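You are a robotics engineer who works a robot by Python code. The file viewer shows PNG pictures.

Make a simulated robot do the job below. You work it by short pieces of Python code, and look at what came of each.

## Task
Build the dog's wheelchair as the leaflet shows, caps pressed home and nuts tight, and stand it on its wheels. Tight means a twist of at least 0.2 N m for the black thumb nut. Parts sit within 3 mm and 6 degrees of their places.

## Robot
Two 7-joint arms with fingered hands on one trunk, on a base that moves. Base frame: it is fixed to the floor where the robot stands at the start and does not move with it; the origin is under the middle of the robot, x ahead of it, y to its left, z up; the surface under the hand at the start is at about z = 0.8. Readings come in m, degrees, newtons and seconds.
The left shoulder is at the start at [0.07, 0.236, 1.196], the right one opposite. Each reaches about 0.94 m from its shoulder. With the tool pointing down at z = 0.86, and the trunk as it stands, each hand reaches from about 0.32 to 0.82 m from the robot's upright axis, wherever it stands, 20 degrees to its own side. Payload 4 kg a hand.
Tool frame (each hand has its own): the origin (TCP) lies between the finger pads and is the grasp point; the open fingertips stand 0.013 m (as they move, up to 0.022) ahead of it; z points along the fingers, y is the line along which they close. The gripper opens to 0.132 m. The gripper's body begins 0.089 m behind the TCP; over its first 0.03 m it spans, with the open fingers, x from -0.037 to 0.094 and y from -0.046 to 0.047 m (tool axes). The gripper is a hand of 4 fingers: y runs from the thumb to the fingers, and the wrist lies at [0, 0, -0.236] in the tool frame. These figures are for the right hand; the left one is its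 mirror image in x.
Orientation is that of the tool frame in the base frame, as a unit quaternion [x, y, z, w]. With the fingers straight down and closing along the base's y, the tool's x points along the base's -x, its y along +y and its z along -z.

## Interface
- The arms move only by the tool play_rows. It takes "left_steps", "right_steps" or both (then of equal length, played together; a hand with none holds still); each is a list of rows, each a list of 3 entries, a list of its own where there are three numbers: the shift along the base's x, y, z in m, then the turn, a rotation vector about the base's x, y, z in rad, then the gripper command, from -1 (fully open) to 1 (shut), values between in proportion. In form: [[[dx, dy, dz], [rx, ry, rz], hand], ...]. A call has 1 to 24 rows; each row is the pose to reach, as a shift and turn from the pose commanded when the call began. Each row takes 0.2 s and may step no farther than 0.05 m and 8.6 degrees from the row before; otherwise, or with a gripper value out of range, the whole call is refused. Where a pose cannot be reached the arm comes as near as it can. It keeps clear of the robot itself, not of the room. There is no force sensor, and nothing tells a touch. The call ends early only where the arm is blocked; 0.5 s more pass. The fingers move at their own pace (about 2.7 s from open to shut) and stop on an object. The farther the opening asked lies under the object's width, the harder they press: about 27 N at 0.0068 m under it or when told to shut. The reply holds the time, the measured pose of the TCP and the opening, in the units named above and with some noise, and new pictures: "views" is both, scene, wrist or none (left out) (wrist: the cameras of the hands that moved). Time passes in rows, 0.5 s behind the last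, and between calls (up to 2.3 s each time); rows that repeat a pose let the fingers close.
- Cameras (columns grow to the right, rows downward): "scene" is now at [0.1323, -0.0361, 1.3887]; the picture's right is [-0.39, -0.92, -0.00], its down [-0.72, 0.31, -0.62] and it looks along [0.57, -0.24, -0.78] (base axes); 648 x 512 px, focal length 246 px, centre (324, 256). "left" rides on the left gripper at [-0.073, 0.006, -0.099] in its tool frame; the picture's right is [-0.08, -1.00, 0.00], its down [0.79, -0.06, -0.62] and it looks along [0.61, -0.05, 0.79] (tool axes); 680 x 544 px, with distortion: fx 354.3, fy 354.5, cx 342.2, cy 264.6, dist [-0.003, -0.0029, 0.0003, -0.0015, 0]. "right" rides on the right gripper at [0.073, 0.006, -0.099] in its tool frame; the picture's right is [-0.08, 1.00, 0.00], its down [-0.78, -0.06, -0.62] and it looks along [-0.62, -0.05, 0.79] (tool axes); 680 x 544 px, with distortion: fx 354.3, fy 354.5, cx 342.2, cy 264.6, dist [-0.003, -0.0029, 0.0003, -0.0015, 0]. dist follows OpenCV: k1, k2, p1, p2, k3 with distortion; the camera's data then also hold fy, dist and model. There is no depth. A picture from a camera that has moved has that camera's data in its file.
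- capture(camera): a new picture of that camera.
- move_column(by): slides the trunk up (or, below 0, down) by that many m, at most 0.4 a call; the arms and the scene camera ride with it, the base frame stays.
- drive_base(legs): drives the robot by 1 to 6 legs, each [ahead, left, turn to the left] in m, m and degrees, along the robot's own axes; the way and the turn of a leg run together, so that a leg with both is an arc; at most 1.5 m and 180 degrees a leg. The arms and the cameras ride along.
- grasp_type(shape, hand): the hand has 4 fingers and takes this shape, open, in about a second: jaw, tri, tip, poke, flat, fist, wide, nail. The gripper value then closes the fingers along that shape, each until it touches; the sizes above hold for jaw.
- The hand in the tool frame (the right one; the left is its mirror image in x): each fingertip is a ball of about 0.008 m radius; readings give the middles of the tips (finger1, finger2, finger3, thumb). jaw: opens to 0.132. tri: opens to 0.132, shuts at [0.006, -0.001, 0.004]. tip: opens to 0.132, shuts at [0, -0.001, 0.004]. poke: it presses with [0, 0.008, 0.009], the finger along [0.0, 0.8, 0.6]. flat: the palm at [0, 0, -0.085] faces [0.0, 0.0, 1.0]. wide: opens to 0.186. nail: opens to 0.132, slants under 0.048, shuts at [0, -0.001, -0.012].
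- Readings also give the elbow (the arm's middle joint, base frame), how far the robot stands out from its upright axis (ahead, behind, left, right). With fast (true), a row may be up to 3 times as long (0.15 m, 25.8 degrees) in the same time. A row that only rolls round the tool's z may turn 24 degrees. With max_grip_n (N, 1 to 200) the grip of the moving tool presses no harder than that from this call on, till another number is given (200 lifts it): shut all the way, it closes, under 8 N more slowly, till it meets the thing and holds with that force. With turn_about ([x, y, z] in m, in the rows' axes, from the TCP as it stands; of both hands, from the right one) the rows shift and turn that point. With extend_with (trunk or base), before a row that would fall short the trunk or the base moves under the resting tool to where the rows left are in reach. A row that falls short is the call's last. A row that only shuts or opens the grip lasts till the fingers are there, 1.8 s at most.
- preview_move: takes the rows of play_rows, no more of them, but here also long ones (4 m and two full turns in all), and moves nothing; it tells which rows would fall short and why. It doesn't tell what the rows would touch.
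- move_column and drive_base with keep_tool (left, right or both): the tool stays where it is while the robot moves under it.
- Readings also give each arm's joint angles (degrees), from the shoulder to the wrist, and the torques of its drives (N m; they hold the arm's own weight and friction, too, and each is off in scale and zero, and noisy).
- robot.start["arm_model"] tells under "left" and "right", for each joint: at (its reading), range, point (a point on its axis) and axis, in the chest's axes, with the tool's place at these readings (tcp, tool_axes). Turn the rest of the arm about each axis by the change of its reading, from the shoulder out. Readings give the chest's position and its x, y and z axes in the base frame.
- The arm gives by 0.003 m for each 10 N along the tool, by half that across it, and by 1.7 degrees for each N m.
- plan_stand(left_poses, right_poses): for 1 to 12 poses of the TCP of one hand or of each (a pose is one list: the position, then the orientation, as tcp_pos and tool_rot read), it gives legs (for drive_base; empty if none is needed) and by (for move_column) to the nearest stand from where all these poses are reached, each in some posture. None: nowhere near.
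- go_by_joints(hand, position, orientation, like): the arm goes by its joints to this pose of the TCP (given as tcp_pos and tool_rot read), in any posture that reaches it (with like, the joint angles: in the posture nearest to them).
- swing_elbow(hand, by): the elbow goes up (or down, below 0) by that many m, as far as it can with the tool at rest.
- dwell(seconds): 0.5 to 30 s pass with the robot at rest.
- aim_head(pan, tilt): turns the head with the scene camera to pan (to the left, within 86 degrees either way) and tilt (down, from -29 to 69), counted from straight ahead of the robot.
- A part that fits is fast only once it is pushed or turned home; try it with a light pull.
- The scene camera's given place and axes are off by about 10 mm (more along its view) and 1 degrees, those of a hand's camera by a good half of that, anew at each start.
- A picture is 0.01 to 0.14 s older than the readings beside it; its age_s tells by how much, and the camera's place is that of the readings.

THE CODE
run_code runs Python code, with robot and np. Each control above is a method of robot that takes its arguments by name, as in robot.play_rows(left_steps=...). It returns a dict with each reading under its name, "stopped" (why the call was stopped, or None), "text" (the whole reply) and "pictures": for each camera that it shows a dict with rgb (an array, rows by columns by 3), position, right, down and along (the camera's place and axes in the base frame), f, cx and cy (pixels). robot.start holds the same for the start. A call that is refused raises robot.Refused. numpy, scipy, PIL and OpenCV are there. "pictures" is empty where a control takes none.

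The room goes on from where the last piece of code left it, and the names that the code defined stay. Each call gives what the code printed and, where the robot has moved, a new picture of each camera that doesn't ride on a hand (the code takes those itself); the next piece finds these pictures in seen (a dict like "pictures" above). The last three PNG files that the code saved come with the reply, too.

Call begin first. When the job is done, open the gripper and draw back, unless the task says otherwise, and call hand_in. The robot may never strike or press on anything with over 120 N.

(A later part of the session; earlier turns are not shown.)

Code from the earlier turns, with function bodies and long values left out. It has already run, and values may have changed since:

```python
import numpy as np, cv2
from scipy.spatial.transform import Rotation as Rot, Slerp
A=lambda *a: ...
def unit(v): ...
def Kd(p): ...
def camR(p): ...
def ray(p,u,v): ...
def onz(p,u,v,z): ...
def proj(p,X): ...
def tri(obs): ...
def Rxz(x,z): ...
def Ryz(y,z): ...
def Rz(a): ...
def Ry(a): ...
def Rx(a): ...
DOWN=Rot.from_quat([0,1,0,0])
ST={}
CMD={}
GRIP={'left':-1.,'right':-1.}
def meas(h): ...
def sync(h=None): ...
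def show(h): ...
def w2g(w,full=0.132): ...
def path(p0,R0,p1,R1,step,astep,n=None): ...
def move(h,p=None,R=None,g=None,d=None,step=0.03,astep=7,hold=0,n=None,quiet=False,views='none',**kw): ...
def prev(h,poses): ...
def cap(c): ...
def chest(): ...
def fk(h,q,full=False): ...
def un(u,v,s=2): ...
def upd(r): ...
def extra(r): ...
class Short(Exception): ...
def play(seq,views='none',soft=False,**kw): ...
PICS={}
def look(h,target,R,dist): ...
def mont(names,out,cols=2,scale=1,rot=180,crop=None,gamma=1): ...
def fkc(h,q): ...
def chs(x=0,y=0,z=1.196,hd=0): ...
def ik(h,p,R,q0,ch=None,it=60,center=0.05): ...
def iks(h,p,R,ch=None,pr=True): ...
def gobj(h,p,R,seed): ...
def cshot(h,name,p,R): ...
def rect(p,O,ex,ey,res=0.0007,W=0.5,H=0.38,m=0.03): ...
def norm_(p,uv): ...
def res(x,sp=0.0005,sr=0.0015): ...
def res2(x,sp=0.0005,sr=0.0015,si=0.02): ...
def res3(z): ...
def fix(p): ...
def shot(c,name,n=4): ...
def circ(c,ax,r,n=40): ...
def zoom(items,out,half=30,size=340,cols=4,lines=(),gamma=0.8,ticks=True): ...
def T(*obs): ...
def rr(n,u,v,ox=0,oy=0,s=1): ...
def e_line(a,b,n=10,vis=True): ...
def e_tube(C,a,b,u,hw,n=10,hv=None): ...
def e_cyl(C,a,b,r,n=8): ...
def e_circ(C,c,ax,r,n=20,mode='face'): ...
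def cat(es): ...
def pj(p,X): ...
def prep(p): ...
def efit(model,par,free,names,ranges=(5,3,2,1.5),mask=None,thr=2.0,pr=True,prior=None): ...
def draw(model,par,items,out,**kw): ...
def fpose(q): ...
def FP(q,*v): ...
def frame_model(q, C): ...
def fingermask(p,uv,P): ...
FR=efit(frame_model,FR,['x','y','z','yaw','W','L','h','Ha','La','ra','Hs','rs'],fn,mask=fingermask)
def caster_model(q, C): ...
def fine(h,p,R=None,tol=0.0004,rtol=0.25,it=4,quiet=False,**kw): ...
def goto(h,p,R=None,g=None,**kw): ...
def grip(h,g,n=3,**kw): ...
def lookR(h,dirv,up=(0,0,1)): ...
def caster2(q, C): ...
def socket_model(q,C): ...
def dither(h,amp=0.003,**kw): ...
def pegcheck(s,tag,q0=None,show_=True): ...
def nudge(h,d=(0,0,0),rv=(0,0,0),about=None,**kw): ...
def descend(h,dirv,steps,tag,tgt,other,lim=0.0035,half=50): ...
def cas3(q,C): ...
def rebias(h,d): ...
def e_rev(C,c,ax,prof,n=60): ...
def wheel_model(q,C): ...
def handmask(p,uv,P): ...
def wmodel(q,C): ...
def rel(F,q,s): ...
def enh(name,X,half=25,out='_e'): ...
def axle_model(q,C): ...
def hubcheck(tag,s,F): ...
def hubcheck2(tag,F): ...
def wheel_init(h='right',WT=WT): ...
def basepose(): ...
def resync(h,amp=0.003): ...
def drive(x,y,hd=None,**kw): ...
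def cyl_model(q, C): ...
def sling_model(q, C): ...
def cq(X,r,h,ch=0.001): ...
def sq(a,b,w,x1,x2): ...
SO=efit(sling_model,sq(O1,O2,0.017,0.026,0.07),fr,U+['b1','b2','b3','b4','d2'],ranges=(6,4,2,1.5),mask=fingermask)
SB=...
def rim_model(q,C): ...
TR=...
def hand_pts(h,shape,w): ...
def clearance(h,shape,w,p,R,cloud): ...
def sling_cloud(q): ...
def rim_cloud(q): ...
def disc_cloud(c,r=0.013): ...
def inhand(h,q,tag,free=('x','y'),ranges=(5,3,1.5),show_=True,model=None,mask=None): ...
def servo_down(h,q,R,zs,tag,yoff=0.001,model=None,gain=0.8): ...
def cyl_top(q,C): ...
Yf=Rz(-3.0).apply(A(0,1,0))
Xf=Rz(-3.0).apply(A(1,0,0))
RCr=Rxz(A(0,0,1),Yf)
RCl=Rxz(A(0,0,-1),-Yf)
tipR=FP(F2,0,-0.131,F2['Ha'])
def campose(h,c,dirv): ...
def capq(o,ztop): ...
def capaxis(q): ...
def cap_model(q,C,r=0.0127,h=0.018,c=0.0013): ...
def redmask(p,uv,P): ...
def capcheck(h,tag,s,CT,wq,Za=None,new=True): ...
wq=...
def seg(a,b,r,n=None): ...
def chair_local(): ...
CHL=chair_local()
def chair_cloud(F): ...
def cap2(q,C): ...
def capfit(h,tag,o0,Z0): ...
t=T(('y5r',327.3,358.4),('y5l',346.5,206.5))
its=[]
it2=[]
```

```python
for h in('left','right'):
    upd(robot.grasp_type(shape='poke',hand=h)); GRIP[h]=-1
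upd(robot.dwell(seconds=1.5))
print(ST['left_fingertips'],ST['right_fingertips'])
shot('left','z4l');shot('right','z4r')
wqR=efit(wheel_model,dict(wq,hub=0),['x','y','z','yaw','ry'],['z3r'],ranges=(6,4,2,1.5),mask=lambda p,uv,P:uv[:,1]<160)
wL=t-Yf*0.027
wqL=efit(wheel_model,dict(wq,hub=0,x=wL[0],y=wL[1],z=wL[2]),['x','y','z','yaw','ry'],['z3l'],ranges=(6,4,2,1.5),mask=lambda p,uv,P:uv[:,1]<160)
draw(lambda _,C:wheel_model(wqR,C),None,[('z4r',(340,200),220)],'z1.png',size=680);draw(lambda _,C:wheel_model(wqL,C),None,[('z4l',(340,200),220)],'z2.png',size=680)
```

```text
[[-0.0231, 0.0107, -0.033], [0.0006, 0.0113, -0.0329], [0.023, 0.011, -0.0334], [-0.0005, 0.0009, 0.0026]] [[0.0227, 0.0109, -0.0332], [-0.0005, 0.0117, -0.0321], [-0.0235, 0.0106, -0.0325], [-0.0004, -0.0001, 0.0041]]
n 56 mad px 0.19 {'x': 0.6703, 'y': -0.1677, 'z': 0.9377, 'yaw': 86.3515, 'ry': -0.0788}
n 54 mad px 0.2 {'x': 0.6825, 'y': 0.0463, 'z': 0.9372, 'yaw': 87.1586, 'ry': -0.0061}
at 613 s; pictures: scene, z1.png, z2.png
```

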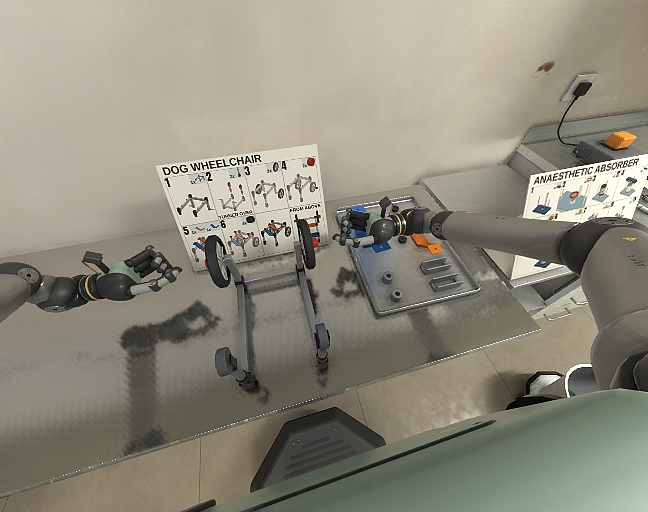

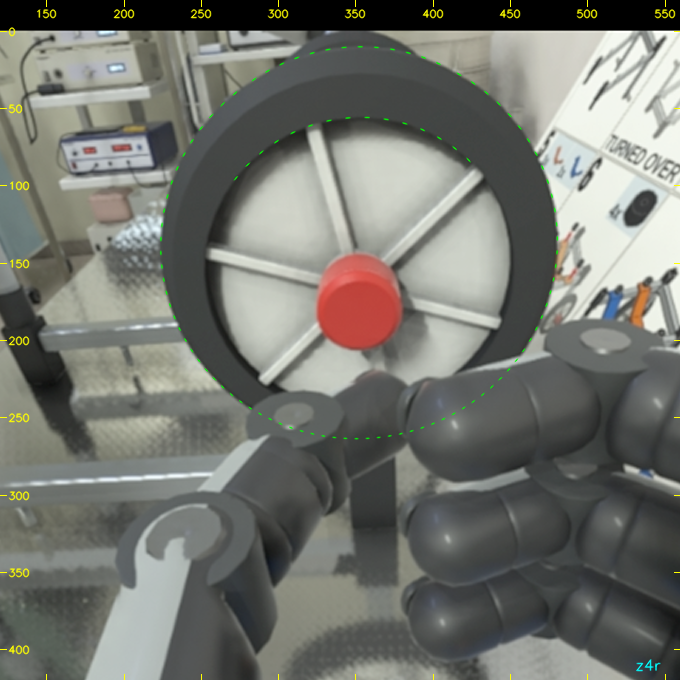

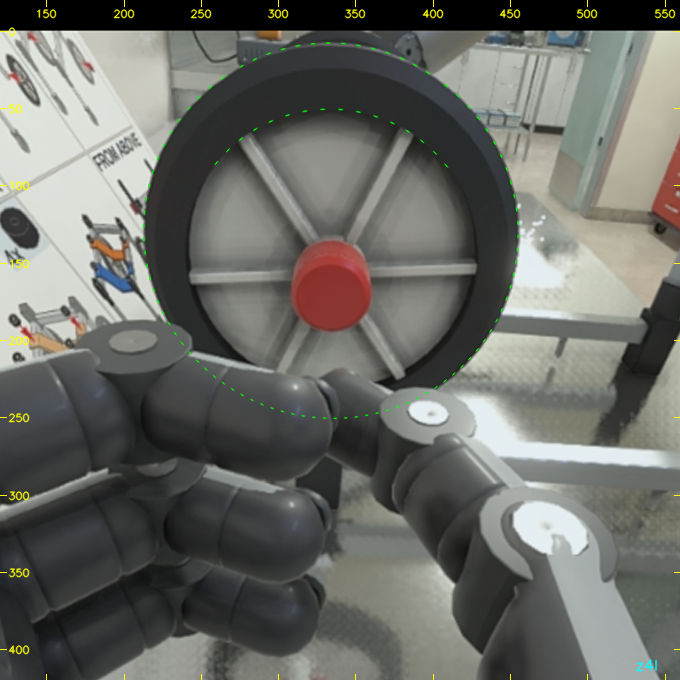

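```python
lib17 = r'''
def force(h,tau0):
    p,T_,pts,axs=fk(h,ST[h+'_joint angles'],True)
    Jv=np.cross(axs,p-pts);dt=np.array(ST[h+'_joint torques'])-np.array(tau0)
    W=A(1,1,1,1,2,2,2)
    return np.linalg.lstsq(Jv*W[:,None],dt*W,rcond=None)[0]   # force that the hand exerts
def move2(pl=None,Rl=None,pr=None,Rr=None,gl=None,gr=None,dl=None,dr=None,step=0.02,astep=6,hold=0,**kw):
    tg={}
    for h,p,R,g,d in(('left',pl,Rl,gl,dl),('right',pr,Rr,gr,dr)):
        p0,R0=CMD[h];p1=p0 if p is None else np.array(p,float)
        if d is not None: p1=p1+np.array(d,float)
        tg[h]=(p1,R0 if R is None else R,GRIP[h] if g is None else g)
    n=max(len(path(*CMD[h],tg[h][0],tg[h][1],step,astep)) for h in tg)
    seq={}
    for h in tg:
        s=[(a,b,tg[h][2]) for a,b in path(*CMD[h],tg[h][0],tg[h][1],step,astep,n)];seq[h]=s+[s[-1]]*hold
    return play(seq,**kw)
'''
open('lib17.py','w').write(lib17); exec(lib17)
cR=FP(wqR,0,0,0);cL=FP(wqL,0,0,0);cR[2]=cL[2]=0.938;Yf=unit(cL-cR);Xf=np.cross(Yf,A(0,0,1));print(Yf)
move2(pl=cL+Yf*0.047,pr=cR-Yf*0.047,step=0.006,hold=1)
show('left');show('right')
t0={h:ST[h+'_joint torques'] for h in('left','right')}
shot('left','z5l');shot('right','z5r')
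for i in range(4):
    move2(dl=-Yf*0.0025,dr=Yf*0.0025,step=0.001)
    print(i,[(round((meas(h)[0]-c_)@Yf*1000,1),np.round(force(h,t0[h])),ST[h+'_fingertips'][3]) for h,c_ in(('left',cL),('right',cR))])
shot('left','z6l');shot('right','z6r')
zoom([(n,(350,230),90) for n in('z5l','z5r','z6l','z6r')],'z1.png',size=400)
```

```text
[0.0572 0.9984 0.    ]
left p [0.6838 0.0925 0.9393] err mm [-1.4 -0.8  1.3] rot err [-0.1  0.1 -0.2] w 0.0001 q [44.9, 47.3, -53.2, 65.7, -64.0, 63.3, 102.1] stop None
right p [ 0.6688 -0.2158  0.94  ] err mm [ 1.2 -1.2  2. ] rot err [-0.  -0.1 -0.1] w 0.0002 q [59.6, 53.0, -93.0, 78.5, 3.8, 64.8, 150.3] stop None
0 [(np.float64(43.6), array([-0., -1.,  0.]), [0.0002, 0.001, 0.0029]), (np.float64(-45.0), array([0., 0., 0.]), [-0.0004, -0.0001, 0.0041])]
1 [(np.float64(43.7), array([ 1., -7., -2.]), [0.0002, 0.001, 0.0029]), (np.float64(-43.9), array([ 1.,  5., -1.]), [0.0001, 0.0012, 0.0037])]
2 [(np.float64(42.9), array([  1., -10.,  -2.]), [0.0002, 0.001, 0.0029]), (np.float64(-44.2), array([ 1.,  8., -1.]), [0.0001, 0.0012, 0.0037])]
3 [(np.float64(43.0), array([  0., -15.,  -2.]), [0.0002, 0.001, 0.0029]), (np.float64(-43.3), array([ 1., 13.,  1.]), [0.0, 0.0016, 0.0016])]
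at 620 s; pictures: scene, z1.png
```

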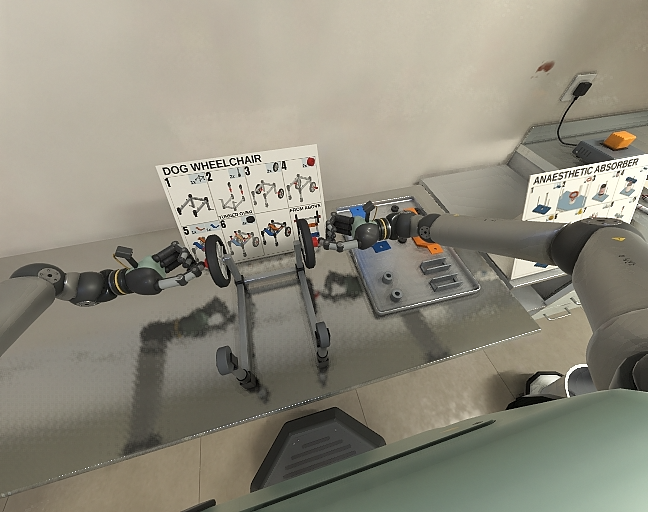

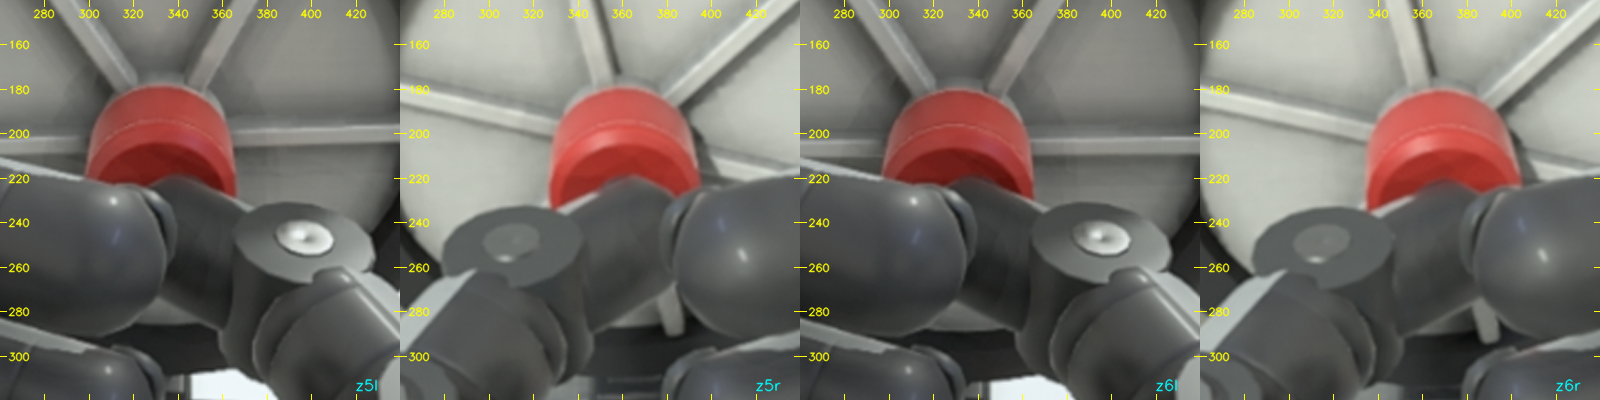

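```python
for i in range(7):
    move2(dl=-Yf*0.0025,dr=Yf*0.0025,step=0.001)
    Fs=[force(h,t0[h]) for h in('left','right')]
    print(i,[(round(float((meas(h)[0]-c_)@Yf*1000),1),np.round(f),np.round((meas(h)[0]-CMD[h][0])*1000,1),ST[h+'_fingertips'][3]) for h,c_,f in(('left',cL,Fs[0]),('right',cR,Fs[1]))])
    if max(np.linalg.norm(f) for f in Fs)>38 or any(abs(ST[h+'_fingertips'][3][1])>0.007 for h in('left','right')): break
upd(robot.dwell(seconds=1.0))
shot('left','z7l');shot('right','z7r')
zoom([(n,(350,220),70) for n in('z6l','z7l','z6r','z7r')],'z1.png',size=400)
```

```text
0 [(42.9, array([ -0., -20.,  -1.]), array([-0.4,  8.4,  0.4]), [-0.0001, 0.0021, 0.0035]), (-45.1, array([ 2., 20., -2.]), array([  1.4, -10.7,  -0.6]), [-0.0001, 0.0018, 0.0026])]
1 [(42.5, array([  0., -25.,  -0.]), array([-0.3, 10.5,  1.2]), [0.0002, 0.0012, 0.003]), (-44.7, array([ 2., 25., -3.]), array([  1.3, -12.8,  -0.6]), [0.0002, 0.0013, 0.003])]
2 [(41.6, array([ -1., -29.,  -1.]), array([ 1.2, 12.1, -0.3]), [0.0, 0.0021, 0.0022]), (-44.6, array([ 2., 28., -3.]), array([ -1. , -15.1,  -0.2]), [-0.0004, 0.0008, 0.0022])]
3 [(41.5, array([ -2., -31.,  -1.]), array([ 1.6, 14.4, -0.3]), [0.0, 0.0035, 0.001]), (-43.6, array([ 4., 32., -4.]), array([  0.3, -16.7,  -0.2]), [-0.0004, 0.0008, 0.0022])]
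4 [(41.5, array([ -2., -36.,  -1.]), array([ 1.8, 16.9, -0.3]), [0.0, 0.0035, 0.001]), (-41.2, array([ 3., 34., -6.]), array([  0.3, -16.8,  -0.7]), [0.0, 0.0022, 0.0017])]
5 [(40.8, array([ -1., -40.,  -1.]), array([ 1.7, 18.7,  1. ]), [-0.0002, 0.0014, 0.0014]), (-41.7, array([ 3., 38., -4.]), array([  1.1, -19.7,   0. ]), [0.0, 0.0022, 0.0017])]
at 627 s; pictures: scene, z1.png
```

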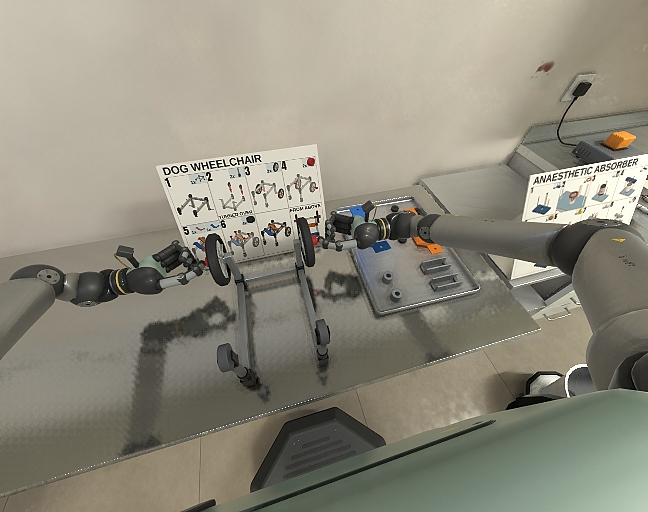

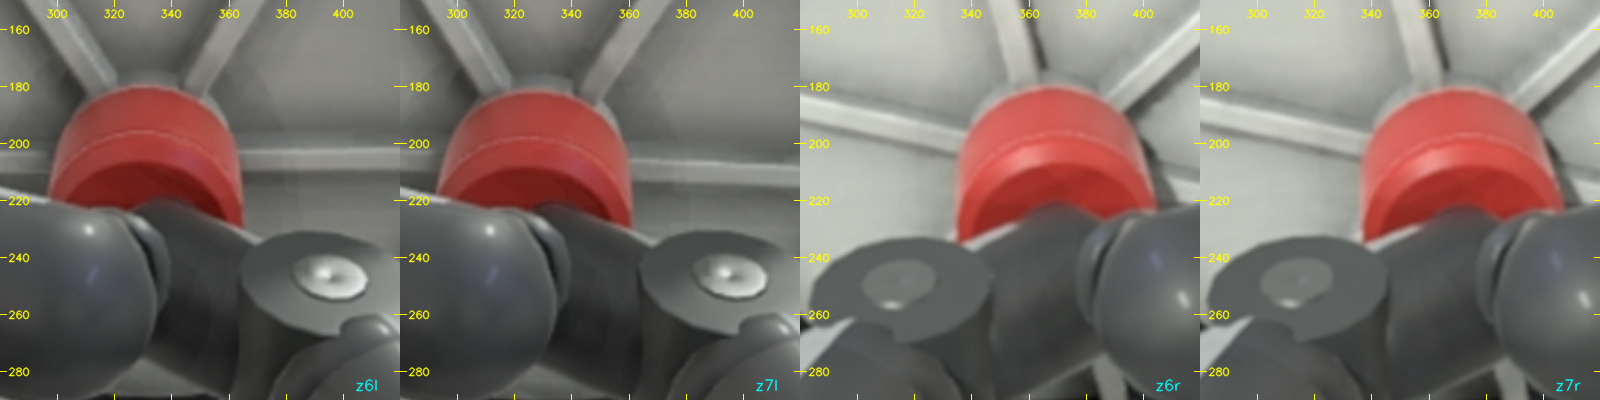

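```python
move2(dl=Yf*0.024,dr=-Yf*0.024,step=0.002)
move2(dl=Yf*0.045,dr=-Yf*0.045,step=0.008)
for h in('left','right'):
    upd(robot.grasp_type(shape='tip',hand=h)); GRIP[h]=-1
move2(gl=w2g(0.04),gr=w2g(0.04),hold=14)
shot('left','z8l');shot('right','z8r')
wm=lambda p,uv,P:uv[:,1]<160
wqR=efit(wheel_model,wqR,['x','y','z','yaw'],['z8r'],ranges=(8,4,2,1.5),mask=wm)
wqL=efit(wheel_model,wqL,['x','y','z','yaw'],['z8l'],ranges=(8,4,2,1.5),mask=wm)
draw(lambda _,C:wheel_model(wqR,C),None,[('z8r',(340,170),170)],'z1.png',size=600);draw(lambda _,C:wheel_model(wqL,C),None,[('z8l',(340,170),170)],'z2.png',size=600)
```

```text
n 26 mad px 0.39 {'x': 0.6674, 'y': -0.1793, 'z': 0.9384, 'yaw': 91.6038}
n 33 mad px 0.71 {'x': 0.6837, 'y': 0.0598, 'z': 0.9385, 'yaw': 74.384}
at 638 s; pictures: scene, z1.png, z2.png
```

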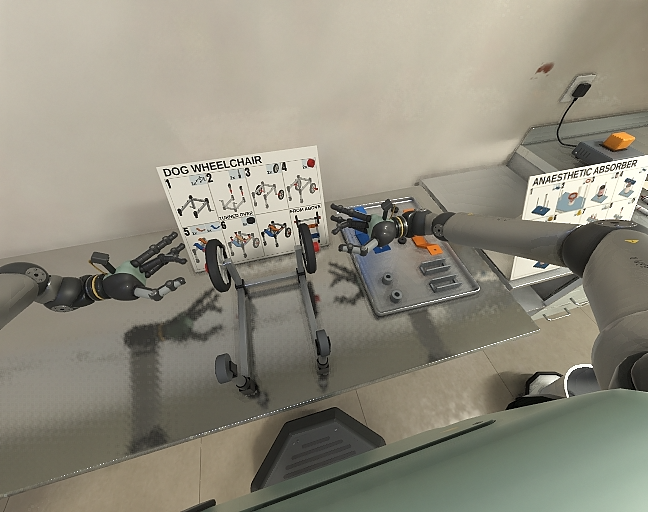

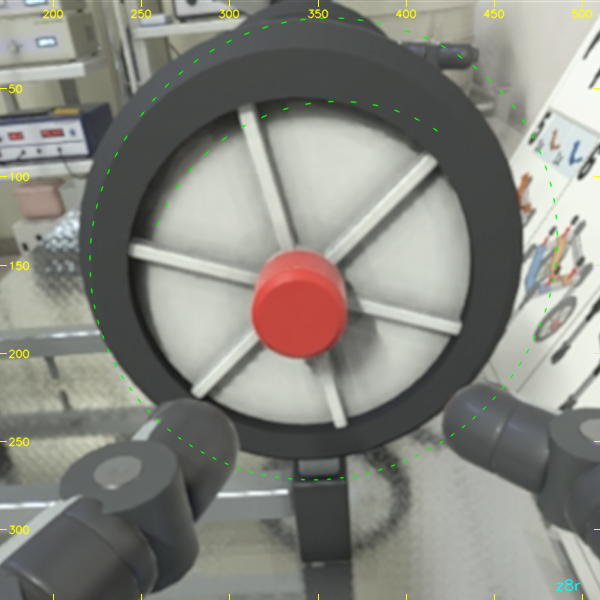

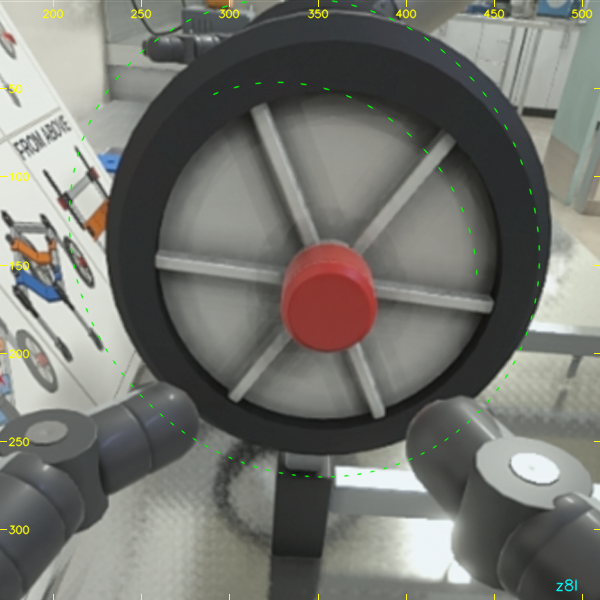

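```python
def wheel_from_cap(name,uv,yw):
    o_,d_=ray(PICS[name],*uv);X=o_+d_*(0.938-o_[2])/d_[2];return X
cRt=wheel_from_cap('z8r',(339.5,178),0);cLt=wheel_from_cap('z8l',(356.5,176.5),0);print(cRt,cLt,np.linalg.norm(cLt-cRt))
Yf=unit(cLt-cRt);Xf=np.cross(Yf,A(0,0,1));yw=np.degrees(np.arctan2(Yf[1],Yf[0]))
X=cRt+Yf*0.029;wqR=efit(wheel_model,dict(wqR,x=X[0],y=X[1],z=0.938,yaw=yw,ry=0),['x','y','z','yaw'],['z8r'],ranges=(6,4,2,1.5),mask=wm)
X=cLt-Yf*0.029;wqL=efit(wheel_model,dict(wqL,x=X[0],y=X[1],z=0.938,yaw=yw,ry=0),['x','y','z','yaw'],['z8l'],ranges=(6,4,2,1.5),mask=wm)
cR=FP(wqR,0,0,0);cL=FP(wqL,0,0,0);cR[2]=cL[2]=0.938;Yf=unit(cL-cR);Xf=np.cross(Yf,A(0,0,1));print(Yf,np.linalg.norm(cL-cR))
move('right',p=cR-Yf*0.05+Xf*0.001,step=0.008,quiet=True)
move('right',p=cR-Yf*0.0275+Xf*0.001,step=0.005,hold=1)
shot('right','a0');zoom([('a0',(350,230),110)],'z1.png',size=600)
```

```text
[ 0.6589 -0.1915  0.938 ] [0.6753 0.0772 0.938 ] 0.2692408314234845
n 59 mad px 0.24 {'x': 0.6606, 'y': -0.167, 'z': 0.9384, 'yaw': 86.3239}
n 55 mad px 0.17 {'x': 0.6731, 'y': 0.046, 'z': 0.9362, 'yaw': 86.2317}
[0.0584 0.9983 0.    ] 0.21328950414715106
right p [ 0.6606 -0.1951  0.9381] err mm [ 0.6 -0.6  0.1] rot err [0.  0.  0.1] w 0.0388 q [57.9, 52.4, -91.6, 81.1, 1.6, 61.7, 147.8] stop None
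at 642 s; pictures: scene, z1.png
```

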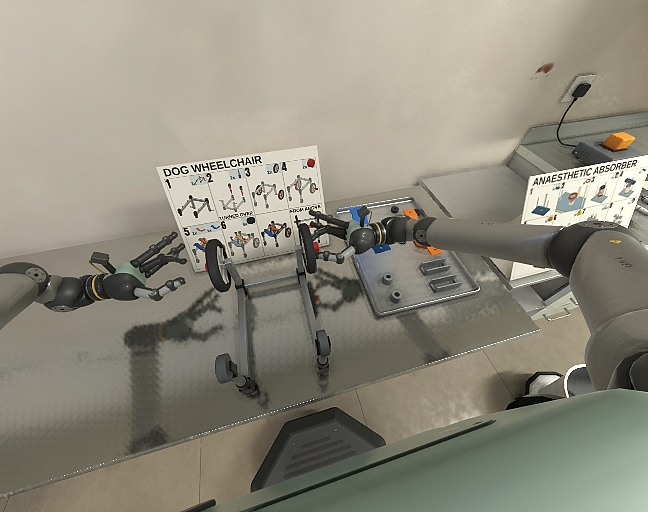

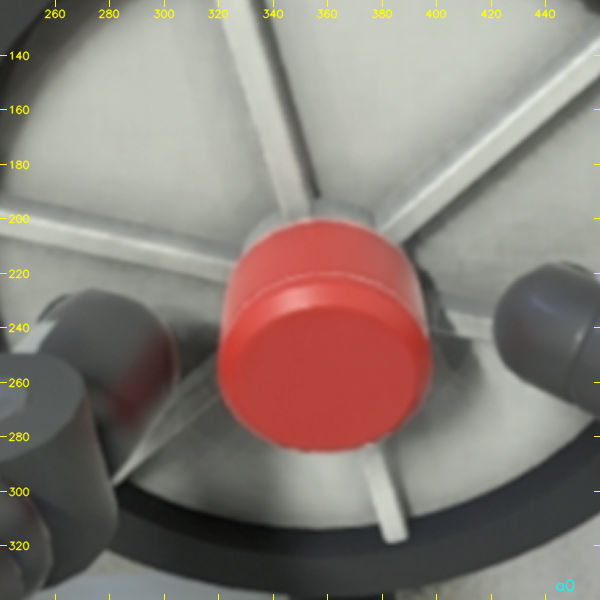

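```python
grip('right',1.0,n=3,max_grip_n=12)
shot('right','a1');shot('left','a1l')
move('right',d=-Yf*0.008,step=0.002,hold=1)
shot('right','a2');shot('left','a2l')
zoom([('a1',(360,220),70),('a2',(360,220),70),('a1l',(356,170),70),('a2l',(356,170),70)],'z1.png',size=400)
```

```text
grip right 0.0198 [[0.023, 0.082, 0.0015], [0.0, 0.0167, 0.0046], [-0.0233, 0.0866, -0.0007], [-0.0003, -0.0196, 0.0044]] [0.6596, -0.1938, 0.9373]
right p [ 0.6584 -0.2008  0.9376] err mm [-1.2  1.7 -0.4] rot err [-0.  -0.1 -0.2] w 0.0198 q [57.8, 53.0, -91.4, 80.9, 1.5, 62.4, 147.6] stop None
at 645 s; pictures: scene, z1.png
```

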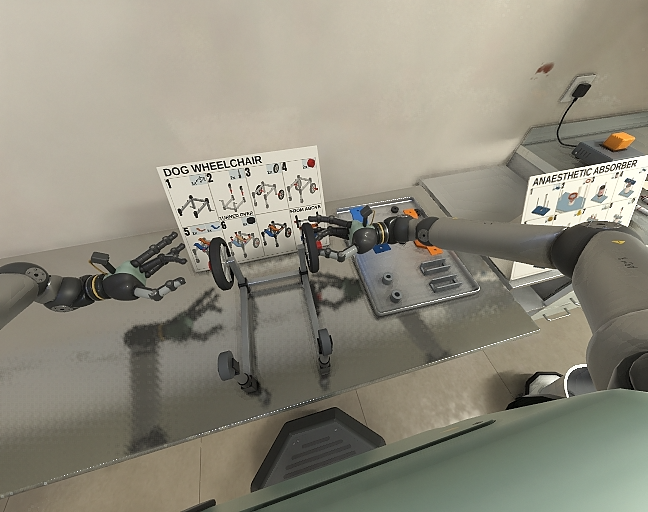

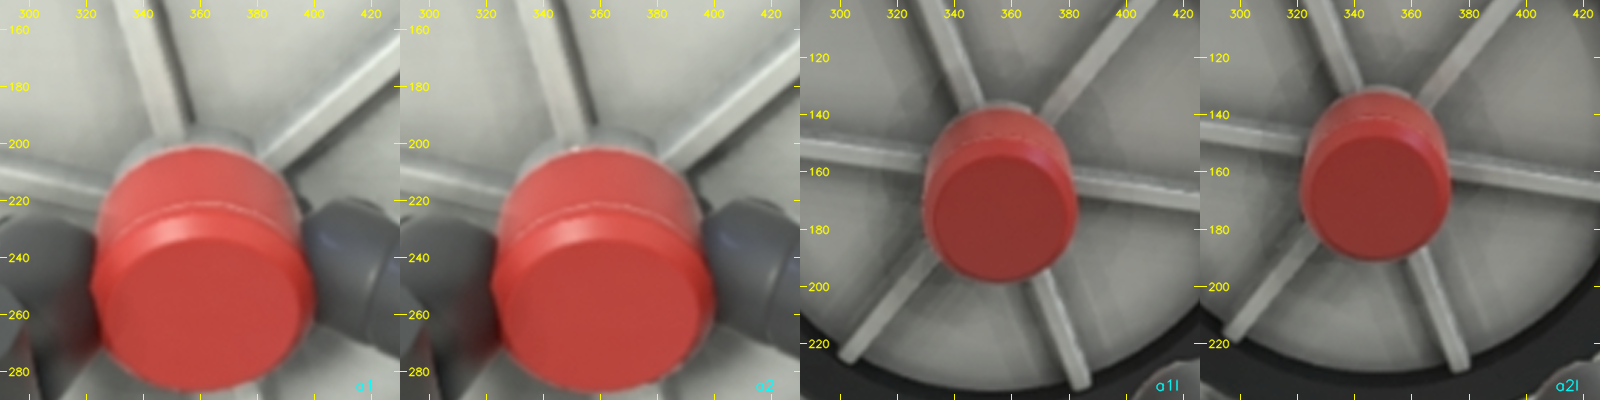

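```python
move('right',d=Yf*0.001,quiet=True)
grip('right',w2g(0.045),n=6)
move('right',d=-Yf*0.055,step=0.008,quiet=True)
shot('left','z8l')
cLt=wheel_from_cap('z8l',(347.5,169),0);X=cLt-Yf*0.029
wqL=efit(wheel_model,dict(wqL,x=X[0],y=X[1],yaw=wqL['yaw']-1),['x','y','z','yaw'],['z8l'],ranges=(6,4,2,1.5),mask=wm)
cL=FP(wqL,0,0,0);cL[2]=0.938
move('left',p=cL+Yf*0.05+Xf*0.001,step=0.008,quiet=True)
move('left',p=cL+Yf*0.0275+Xf*0.001,step=0.005,hold=1)
shot('left','a0')
grip('left',1.0,n=3,max_grip_n=12)
shot('left','a1');shot('right','a1l')
move('left',d=Yf*0.008,step=0.002,hold=1)
shot('left','a2');shot('right','a2l')
zoom([('a0',(345,220),70),('a1',(345,220),70),('a2',(345,220),70),('a1l',(356,170),70),('a2l',(356,170),70)],'z1.png',size=330,cols=5)
```

```text
grip right 0.0448 [[0.0228, 0.1019, -0.0128], [0.0, 0.0314, 0.0044], [-0.0239, 0.1004, -0.0102], [0.0004, -0.0321, 0.0043]] [0.6587, -0.2013, 0.9377]
n 53 mad px 0.17 {'x': 0.6761, 'y': 0.0384, 'z': 0.9364, 'yaw': 84.977}
left p [0.6787 0.0644 0.9385] err mm [-0.  -1.4  0.5] rot err [-0.1  0.1 -0.2] w 0.0413 q [40.7, 45.2, -47.3, 69.1, -63.7, 57.9, 103.9] stop None
grip left 0.0209 [[-0.0238, 0.0839, 0.0008], [0.0002, 0.02, 0.0053], [0.0234, 0.087, 0.0001], [-0.0002, -0.0176, 0.0031]] [0.6785, 0.0646, 0.9385]
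left p [0.678  0.0727 0.939 ] err mm [-1.2 -1.1  1. ] rot err [-0.1  0.1 -0.2] w 0.0208 q [41.3, 45.8, -48.3, 68.3, -64.3, 59.2, 103.0] stop None
at 657 s; pictures: scene, z1.png
```

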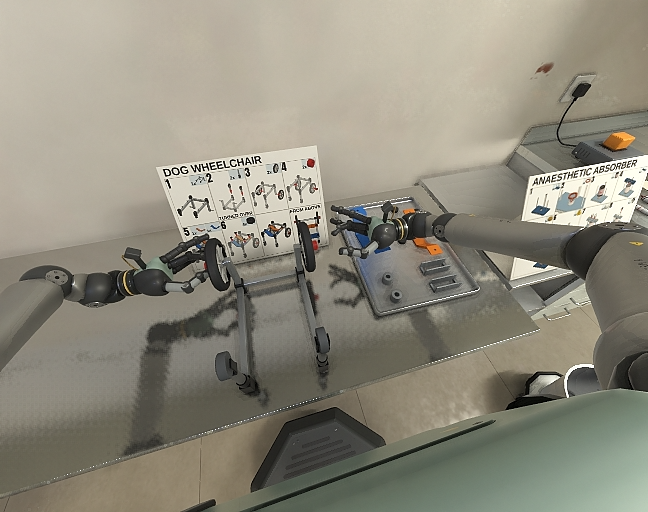

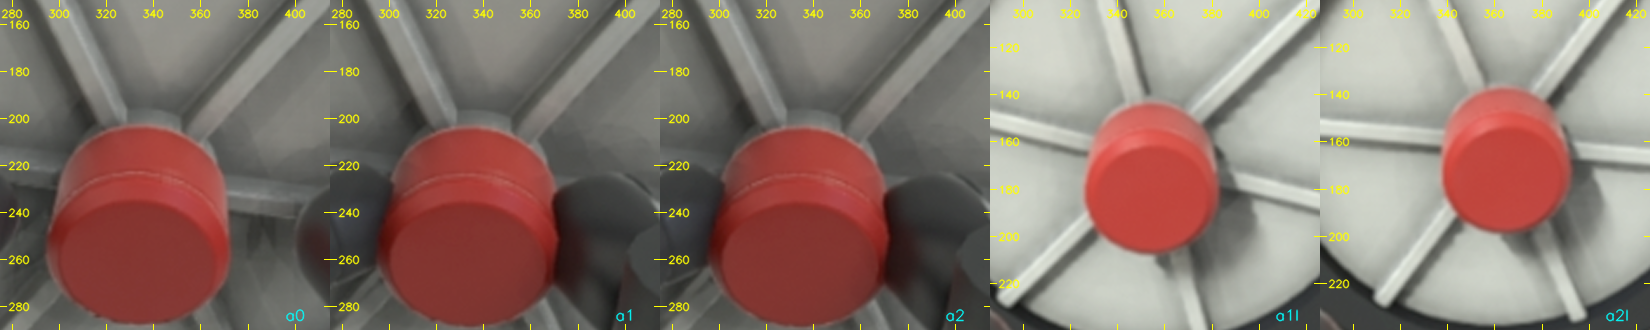

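```python
move('left',d=-Yf*0.001,quiet=True)
grip('left',w2g(0.045),n=6)
move('left',d=Yf*0.06,step=0.008,quiet=True)
move2(dl=Yf*0.03+A(0,0,0.05),dr=-Yf*0.01+A(0,0,0.05),step=0.015)
for h in('left','right'):
    upd(robot.grasp_type(shape='jaw',hand=h)); GRIP[h]=-1
move2(pl=A(0.54,0.17,1.0),pr=A(0.52,-0.27,1.0),hold=2)
shot('left','f1l');shot('right','f1r')
F3=dict(FR,x=0.668,y=-0.060,yaw=-3.5,axles=0,sockets=0,rs=0.0112)
lib18 = r'''
def chair_model(q,C):
    o,M=fpose(q);P=lambda *v:o+M@A(*v);X,Y,Z=M.T;W=0.085;L=0.2555;h=0.0074;es=[];side=(C-o)@Y
    es+=e_tube(C,P(0,-W+.02,0),P(0,W-.02,0),Z,h,8)
    for s in(1,-1):
        es+=e_tube(C,P(-0.025,s*W,0),P(-L+0.025,s*W,0),Z,h,16)
        es+=e_cyl(C,P(-L,s*W,0.042),P(-L,s*W,0.108),0.0089,10)
        es+=e_cyl(C,P(-L,s*W,0.016),P(-L,s*W,0.033),0.0112,5)
        c=P(0,s*0.107,0.1047);R=0.0649
        es+=e_rev(C,c,Y,[(R-.0054,.0108),(R,.0057),(R,-.0057),(R-.0054,-.0108)],40)
        es+=[(a,b,v&((a-o)@Z>0.143)) for a,b,v in e_rev(C,P(-L,s*W,0.148),Y,[(0.0205,.008),(0.0218,.0067),(0.0218,-.0067),(0.0205,-.008)],24)]
    return es
'''
open('lib18.py','w').write(lib18); exec(lib18)
F3=efit(chair_model,F3,['x','y','yaw'],['f1l','f1r'],ranges=(10,6,3,1.5),mask=fingermask)
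draw(chair_model,F3,[('f1l',(340,272),340),('f1r',(340,272),340)],'z1.png',size=800)
```

```text
grip left 0.0453 [[-0.0233, 0.1023, -0.0118], [0.0002, 0.0308, 0.0051], [0.0233, 0.1032, -0.0132], [0.0003, -0.0321, 0.0037]] [0.6785, 0.0725, 0.939]
n 398 mad px 0.44 {'x': 0.6701, 'y': -0.0582, 'yaw': -3.9136}
at 668 s; pictures: scene, z1.png
```

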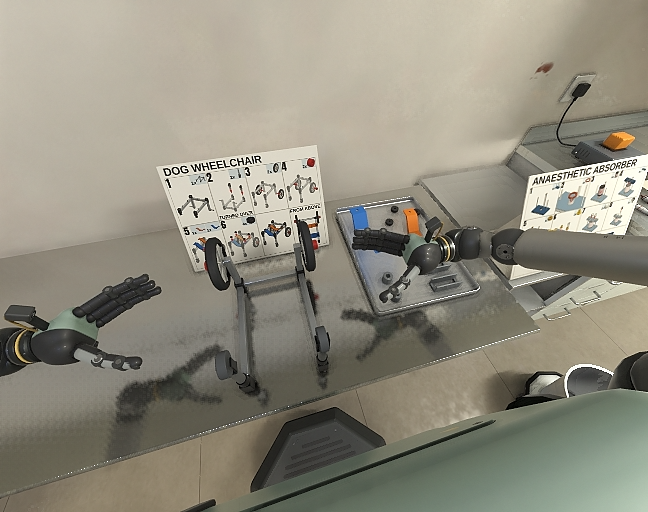

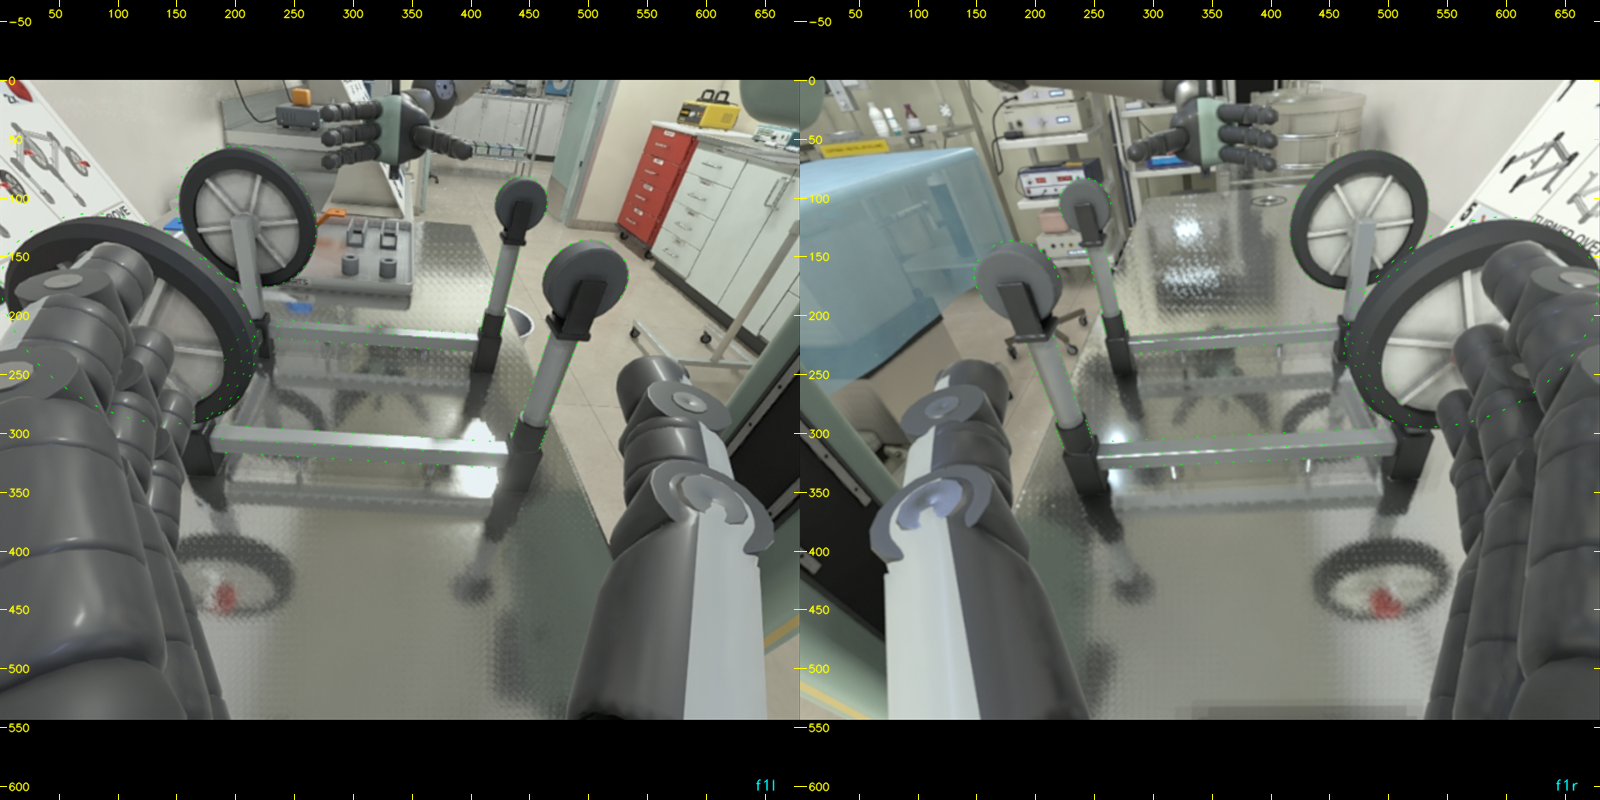

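```python
lib19 = r'''
def low(th):
    M=Ry(th).as_matrix()
    b=min((M@A(x,0,-0.0337))[2] for x in(0.011,-0.011,-0.2665));w=(M@A(0,0,0.1047))[2]-0.065;c=(M@A(-0.2555,0,0.1477))[2]-0.022
    return min(b,w,c)
def cart(th,F,dy=0.10,P1end=0.52,axend=0.44,T1=66.6):
    psi=F['yaw'];Rp=Rz(psi);Xh=Rp.apply(A(1,0,0));Yh=Rp.apply(A(0,1,0));R=Rp*Ry(th)
    o0=A(F['x'],F['y'],0);P10=0.011;sh=P1end-(F['x']+0.011)
    def s1(t): return P10+sh*t/T1-(Ry(t).apply(A(0.011,0,-0.0337)))[0]
    if th<=T1: s=s1(th)
    else:
        a0=s1(T1)+Ry(T1).apply(A(0,0,0.1047))[0];a1=axend-F['x'];k=min(1,(th-T1)/(170-T1))
        s=a0+(a1-a0)*k-Ry(th).apply(A(0,0,0.1047))[0]
    lift=np.interp(th,[0,20,50,65,95,115,165,180],[0,0.001,0.002,0.006,0.006,0.002,0.002,0.0])
    o=o0+Xh*s+Yh*dy*np.clip(th/75,0,1)+A(0,0,0.80-low(th)+lift)
    return o,R
GZ=0.078
def cart_hands(th,F,**kw):
    o,R=cart(th,F,**kw)
    Rr=R*Rxz(A(0,0,-1),A(0,1,0));Rl=R*Rxz(A(0,0,1),A(0,-1,0))
    pr=o+R.apply(A(-0.2555,-0.085,GZ))-Rr.apply(A(0,-0.001,0.001));pl=o+R.apply(A(-0.2555,0.085,GZ))-Rl.apply(A(0,-0.001,0.001))
    return (pl,Rl),(pr,Rr)
'''
open('lib19.py','w').write(lib19); exec(lib19)
ch=chs(0.09,0.0,1.24,-3.5)
env=np.vstack([sling_cloud(SO),sling_cloud(SB),rim_cloud(TR),disc_cloud(A(0.5156,-0.375,0.826)),disc_cloud(A(0.5756,-0.3795,0.826))])
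qs={'left':[40,50,-60,100,-40,30,-40],'right':[40,50,-60,100,-40,30,-40]}
for th in(0,15,30,50,67,90,110,135,160,180):
    H=cart_hands(th,F3);o,R=cart(th,F3);pts=o+R.apply(CHL);s=''
    for h,(p,R_) in zip(('left','right'),H):
        q,e,m,el=ik(h,p,R_,qs[h],ch);qs[h]=q;s+=' %s e%.3f el%s'%(np.round(q),e,np.round(el,2))
    S_=hand_pts('right','jaw',0.02);zmin=((H[1][0]+H[1][1].apply(S_[:,:3]))[:,2]-S_[:,3]).min()
    print(th,np.round(H[1][0],3),'leaf %.3f xmin %.3f zmin %.3f env %.3f'%(((pts-A(0.775,0,0.8))@A(-.8,0,.6)).min(),pts[:,0].min(),zmin,clearance('right','jaw',0.02,*H[1],env)[0]),s)
```

```text
0 [ 0.408 -0.126  0.912] leaf 0.068 xmin 0.388 zmin 0.812 env 0.085  [ 13.  65. -57. 116. -19.  41. -58.] e0.000 el[0.25 0.53 1.08] [ 11.  71. -56. 115. -16.  48. -58.] e0.000 el[ 0.17 -0.56  1.11]
15 [ 0.411 -0.107  0.978] leaf 0.094 xmin 0.370 zmin 0.882 env 0.137  [ 10.  73. -48. 125. -15.  42. -34.] e0.000 el[0.23 0.56 1.12] [  9.  74. -49. 125. -13.  42. -34.] e0.000 el[ 0.16 -0.57  1.13]
30 [ 0.43  -0.088  1.032] leaf 0.088 xmin 0.363 zmin 0.945 env 0.180  [ 11.  79. -42. 128. -12.  44. -10.] e0.000 el[0.23 0.57 1.16] [ 12.  74. -43. 130. -15.  37. -10.] e0.000 el[ 0.17 -0.57  1.13]
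50 [ 0.473 -0.064  1.079] leaf 0.077 xmin 0.379 zmin 1.011 env 0.216  [ 15.  80. -35. 125. -13.  49.  19.] e0.000 el[0.24 0.57 1.17] [ 20.  65. -37. 129. -23.  33.  18.] e0.000 el[ 0.2  -0.55  1.1 ]
67 [ 0.518 -0.044  1.097] leaf 0.073 xmin 0.410 zmin 1.036 env 0.234  [ 21.  75. -32. 117. -22.  53.  37.] e0.000 el[0.25 0.56 1.15] [ 28.  56. -36. 123. -32.  31.  36.] e0.000 el[ 0.25 -0.52  1.07]
90 [ 0.571 -0.037  1.128] leaf 0.108 xmin 0.460 zmin 1.062 env 0.247  [ 33.  67. -32. 107. -35.  55.  59.] e0.000 el[0.29 0.54 1.13] [ 38.  49. -37. 114. -38.  31.  61.] e0.000 el[ 0.3  -0.5   1.06]
110 [ 0.621 -0.041  1.118] leaf 0.138 xmin 0.425 zmin 1.056 env 0.227  [ 46.  61. -42.  95. -42.  57.  72.] e0.000 el[0.34 0.52 1.13] [ 45.  45. -41. 103. -41.  35.  77.] e0.000 el[ 0.33 -0.48  1.07]
135 [ 0.672 -0.044  1.067] leaf 0.143 xmin 0.403 zmin 1.017 env 0.176  [ 56.  54. -58.  79. -44.  63.  88.] e0.000 el[0.39 0.48 1.13] [ 50.  39. -49.  87. -42.  42.  92.] e0.000 el[ 0.36 -0.45  1.07]
160 [ 0.692 -0.046  0.98 ] leaf 0.084 xmin 0.394 zmin 0.933 env 0.098  [ 59.  46. -71.  62. -44.  71. 101.] e0.000 el[0.42 0.45 1.11] [ 50.  34. -57.  71. -42.  49. 106.] e0.000 el[ 0.37 -0.43  1.06]
180 [ 0.697 -0.046  0.892] leaf 0.045 xmin 0.375 zmin 0.845 env 0.036  [ 59.  36. -84.  44. -34.  81. 119.] e0.000 el[0.44 0.4  1.09] [ 51.  27. -67.  53. -42.  59. 115.] e0.000 el[ 0.39 -0.39  1.05]
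at 668 s; pictures: none, as the robot has not moved
```

```python
move2(pl=A(0.50,0.20,1.02),pr=A(0.48,-0.26,1.02),gl=w2g(0.045),gr=w2g(0.045))
drive(0.09,0.0,None,keep_tool='both')
resync('left');resync('right')
Yf=Rz(F3['yaw']).apply(A(0,1,0));Xf=np.cross(Yf,A(0,0,1))
(pl,Rl),(pr,Rr)=cart_hands(0,F3)
Rm_=Rot.from_rotvec(Yf*90,degrees=True)
move2(pl=pl+Yf*0.10+A(0.03,0,0.10),Rl=Rm_*Rl,pr=pr-Yf*0.10+A(0.03,0,0.10),Rr=Rm_*Rr,astep=8)
move2(pl=pl+Yf*0.08+A(0,0,0.08),Rl=Rl,pr=pr-Yf*0.08+A(0,0,0.08),Rr=Rr,astep=8)
move2(pl=pl+Yf*0.05+A(0,0,0.004),pr=pr-Yf*0.05+A(0,0,0.004),step=0.012,hold=1)
show('left');show('right')
shot('left','f2l');shot('right','f2r')
F4=efit(chair_model,F3,['x','y','yaw'],['f2l','f2r'],ranges=(6,3,1.5),mask=lambda p,uv,P:(uv[:,1]<200)|(np.abs(uv[:,0]-350)<45))
draw(chair_model,F4,[('f2l',(340,272),340),('f2r',(340,272),340)],'z1.png',size=800)
```

```text
[] None [0.0908, -0.0007, -3.8] [0.0945, -0.0007, 1.2443]
resync left [-0.5 -0.2  0.3]
resync right [-0.1 -0.3  1.5]
left p [0.4244 0.096  0.9145] err mm [ 0.9  1.  -1.2] rot err [ 0.2  0.1 -0.2] w 0.0454 q [-2.6, 65.9, -35.6, 113.9, -30.3, 47.7, -64.0] stop None
right p [ 0.4058 -0.1743  0.9159] err mm [0.9 2.  0.2] rot err [0.2 0.1 0.1] w 0.0441 q [41.2, 78.5, -94.8, 113.0, 2.3, 55.4, -51.7] stop None
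n 116 mad px 0.49 {'x': 0.6718, 'y': -0.0606, 'yaw': -3.919}
at 686 s; pictures: scene, z1.png
```

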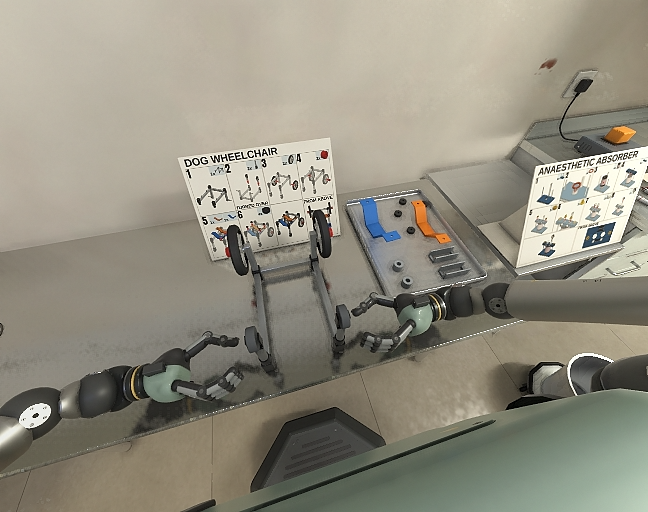

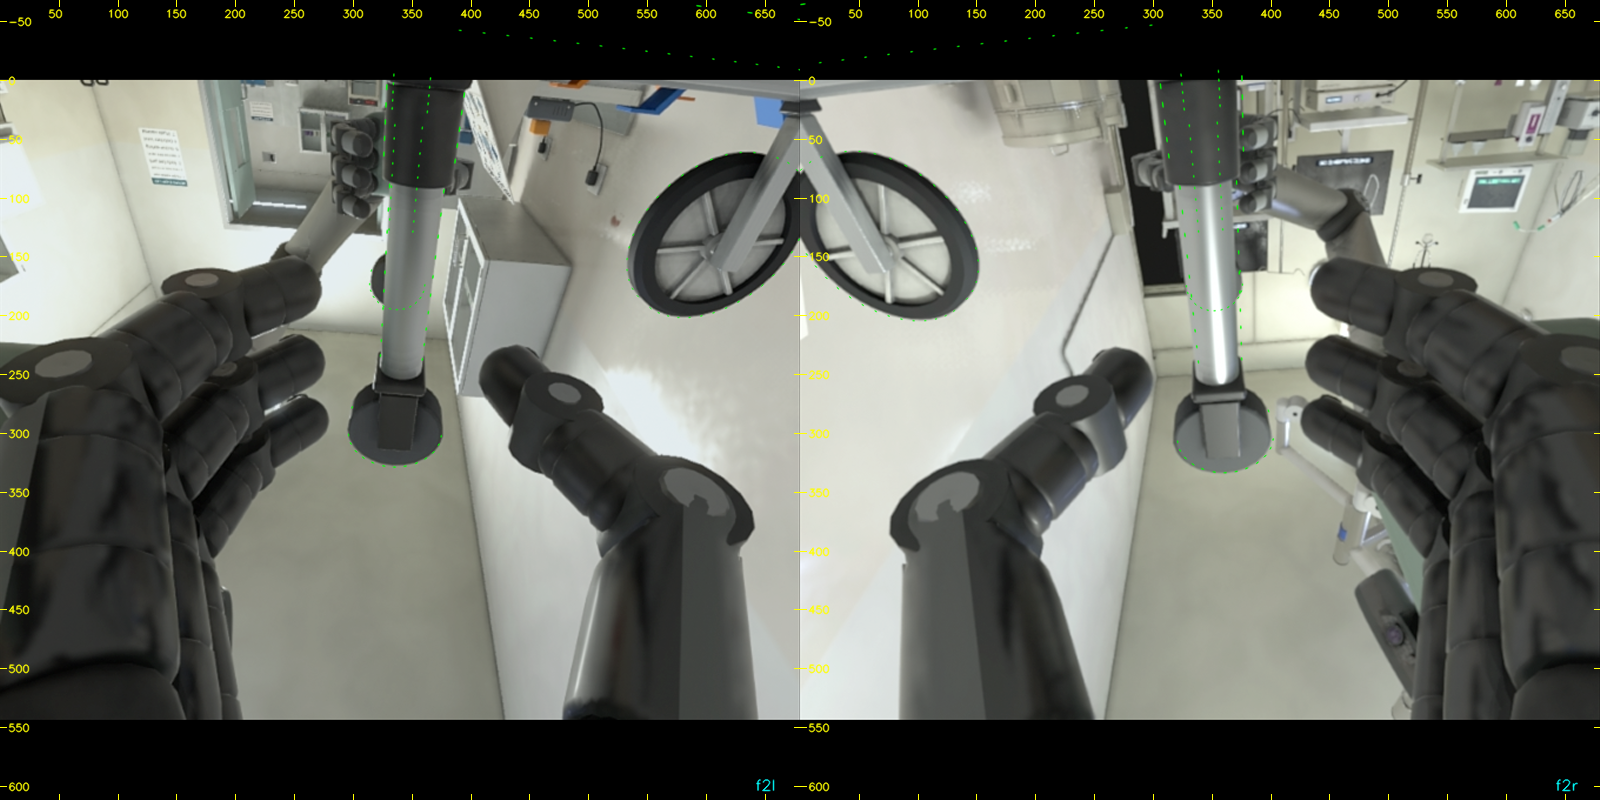

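```python
F4=dict(F4,x=0.671,y=-0.0595)
(pl,Rl),(pr,Rr)=cart_hands(0,F4)
move2(pl=pl,pr=pr,step=0.008,hold=1);show('left');show('right')
def leg_model(q,C):
    b=A(q['x'],q['y'],0.8337);Z=A(0,0,1)
    return e_cyl(C,b+Z*0.040,b+Z*0.108,0.009,24)+e_cyl(C,b+Z*0.016,b+Z*0.033,0.0112,8)
for h,s in(('left',1),('right',-1)):
    X=FP(F4,-0.2555,s*0.085,0);shot(h,'f3'+h[0]);q=efit(leg_model,dict(x=X[0],y=X[1]),['x','y'],['f3'+h[0]],ranges=(10,5,2,1.5));m,Rm=meas(h)
    print(h,np.round(Rm.inv().apply(A(q['x'],q['y'],m[2])-m)*1000,1));draw(leg_model,q,[('f3'+h[0],(350,190),190)],'z%d.png'%(s+2),size=550)
```

```text
left p [0.4216 0.0439 0.9123] err mm [0.6 0.1 0.6] rot err [ 0.3  0.  -0. ] w 0.0454 q [0.5, 59.4, -38.6, 115.7, -31.8, 39.7, -63.9] stop None
right p [ 0.4088 -0.1269  0.9107] err mm [-0.4  0.9 -1. ] rot err [ 0.1  0.1 -0. ] w 0.0441 q [40.3, 73.2, -94.3, 115.0, 2.4, 48.2, -52.2] stop None
n 44 mad px 0.46 {'x': 0.4234, 'y': 0.0403}
left [ 0.  -2.1  3.5]
n 43 mad px 0.32 {'x': 0.412, 'y': -0.1358}
right [-0.  -3.9 -8.7]
at 688 s; pictures: scene, z3.png, z1.png
```

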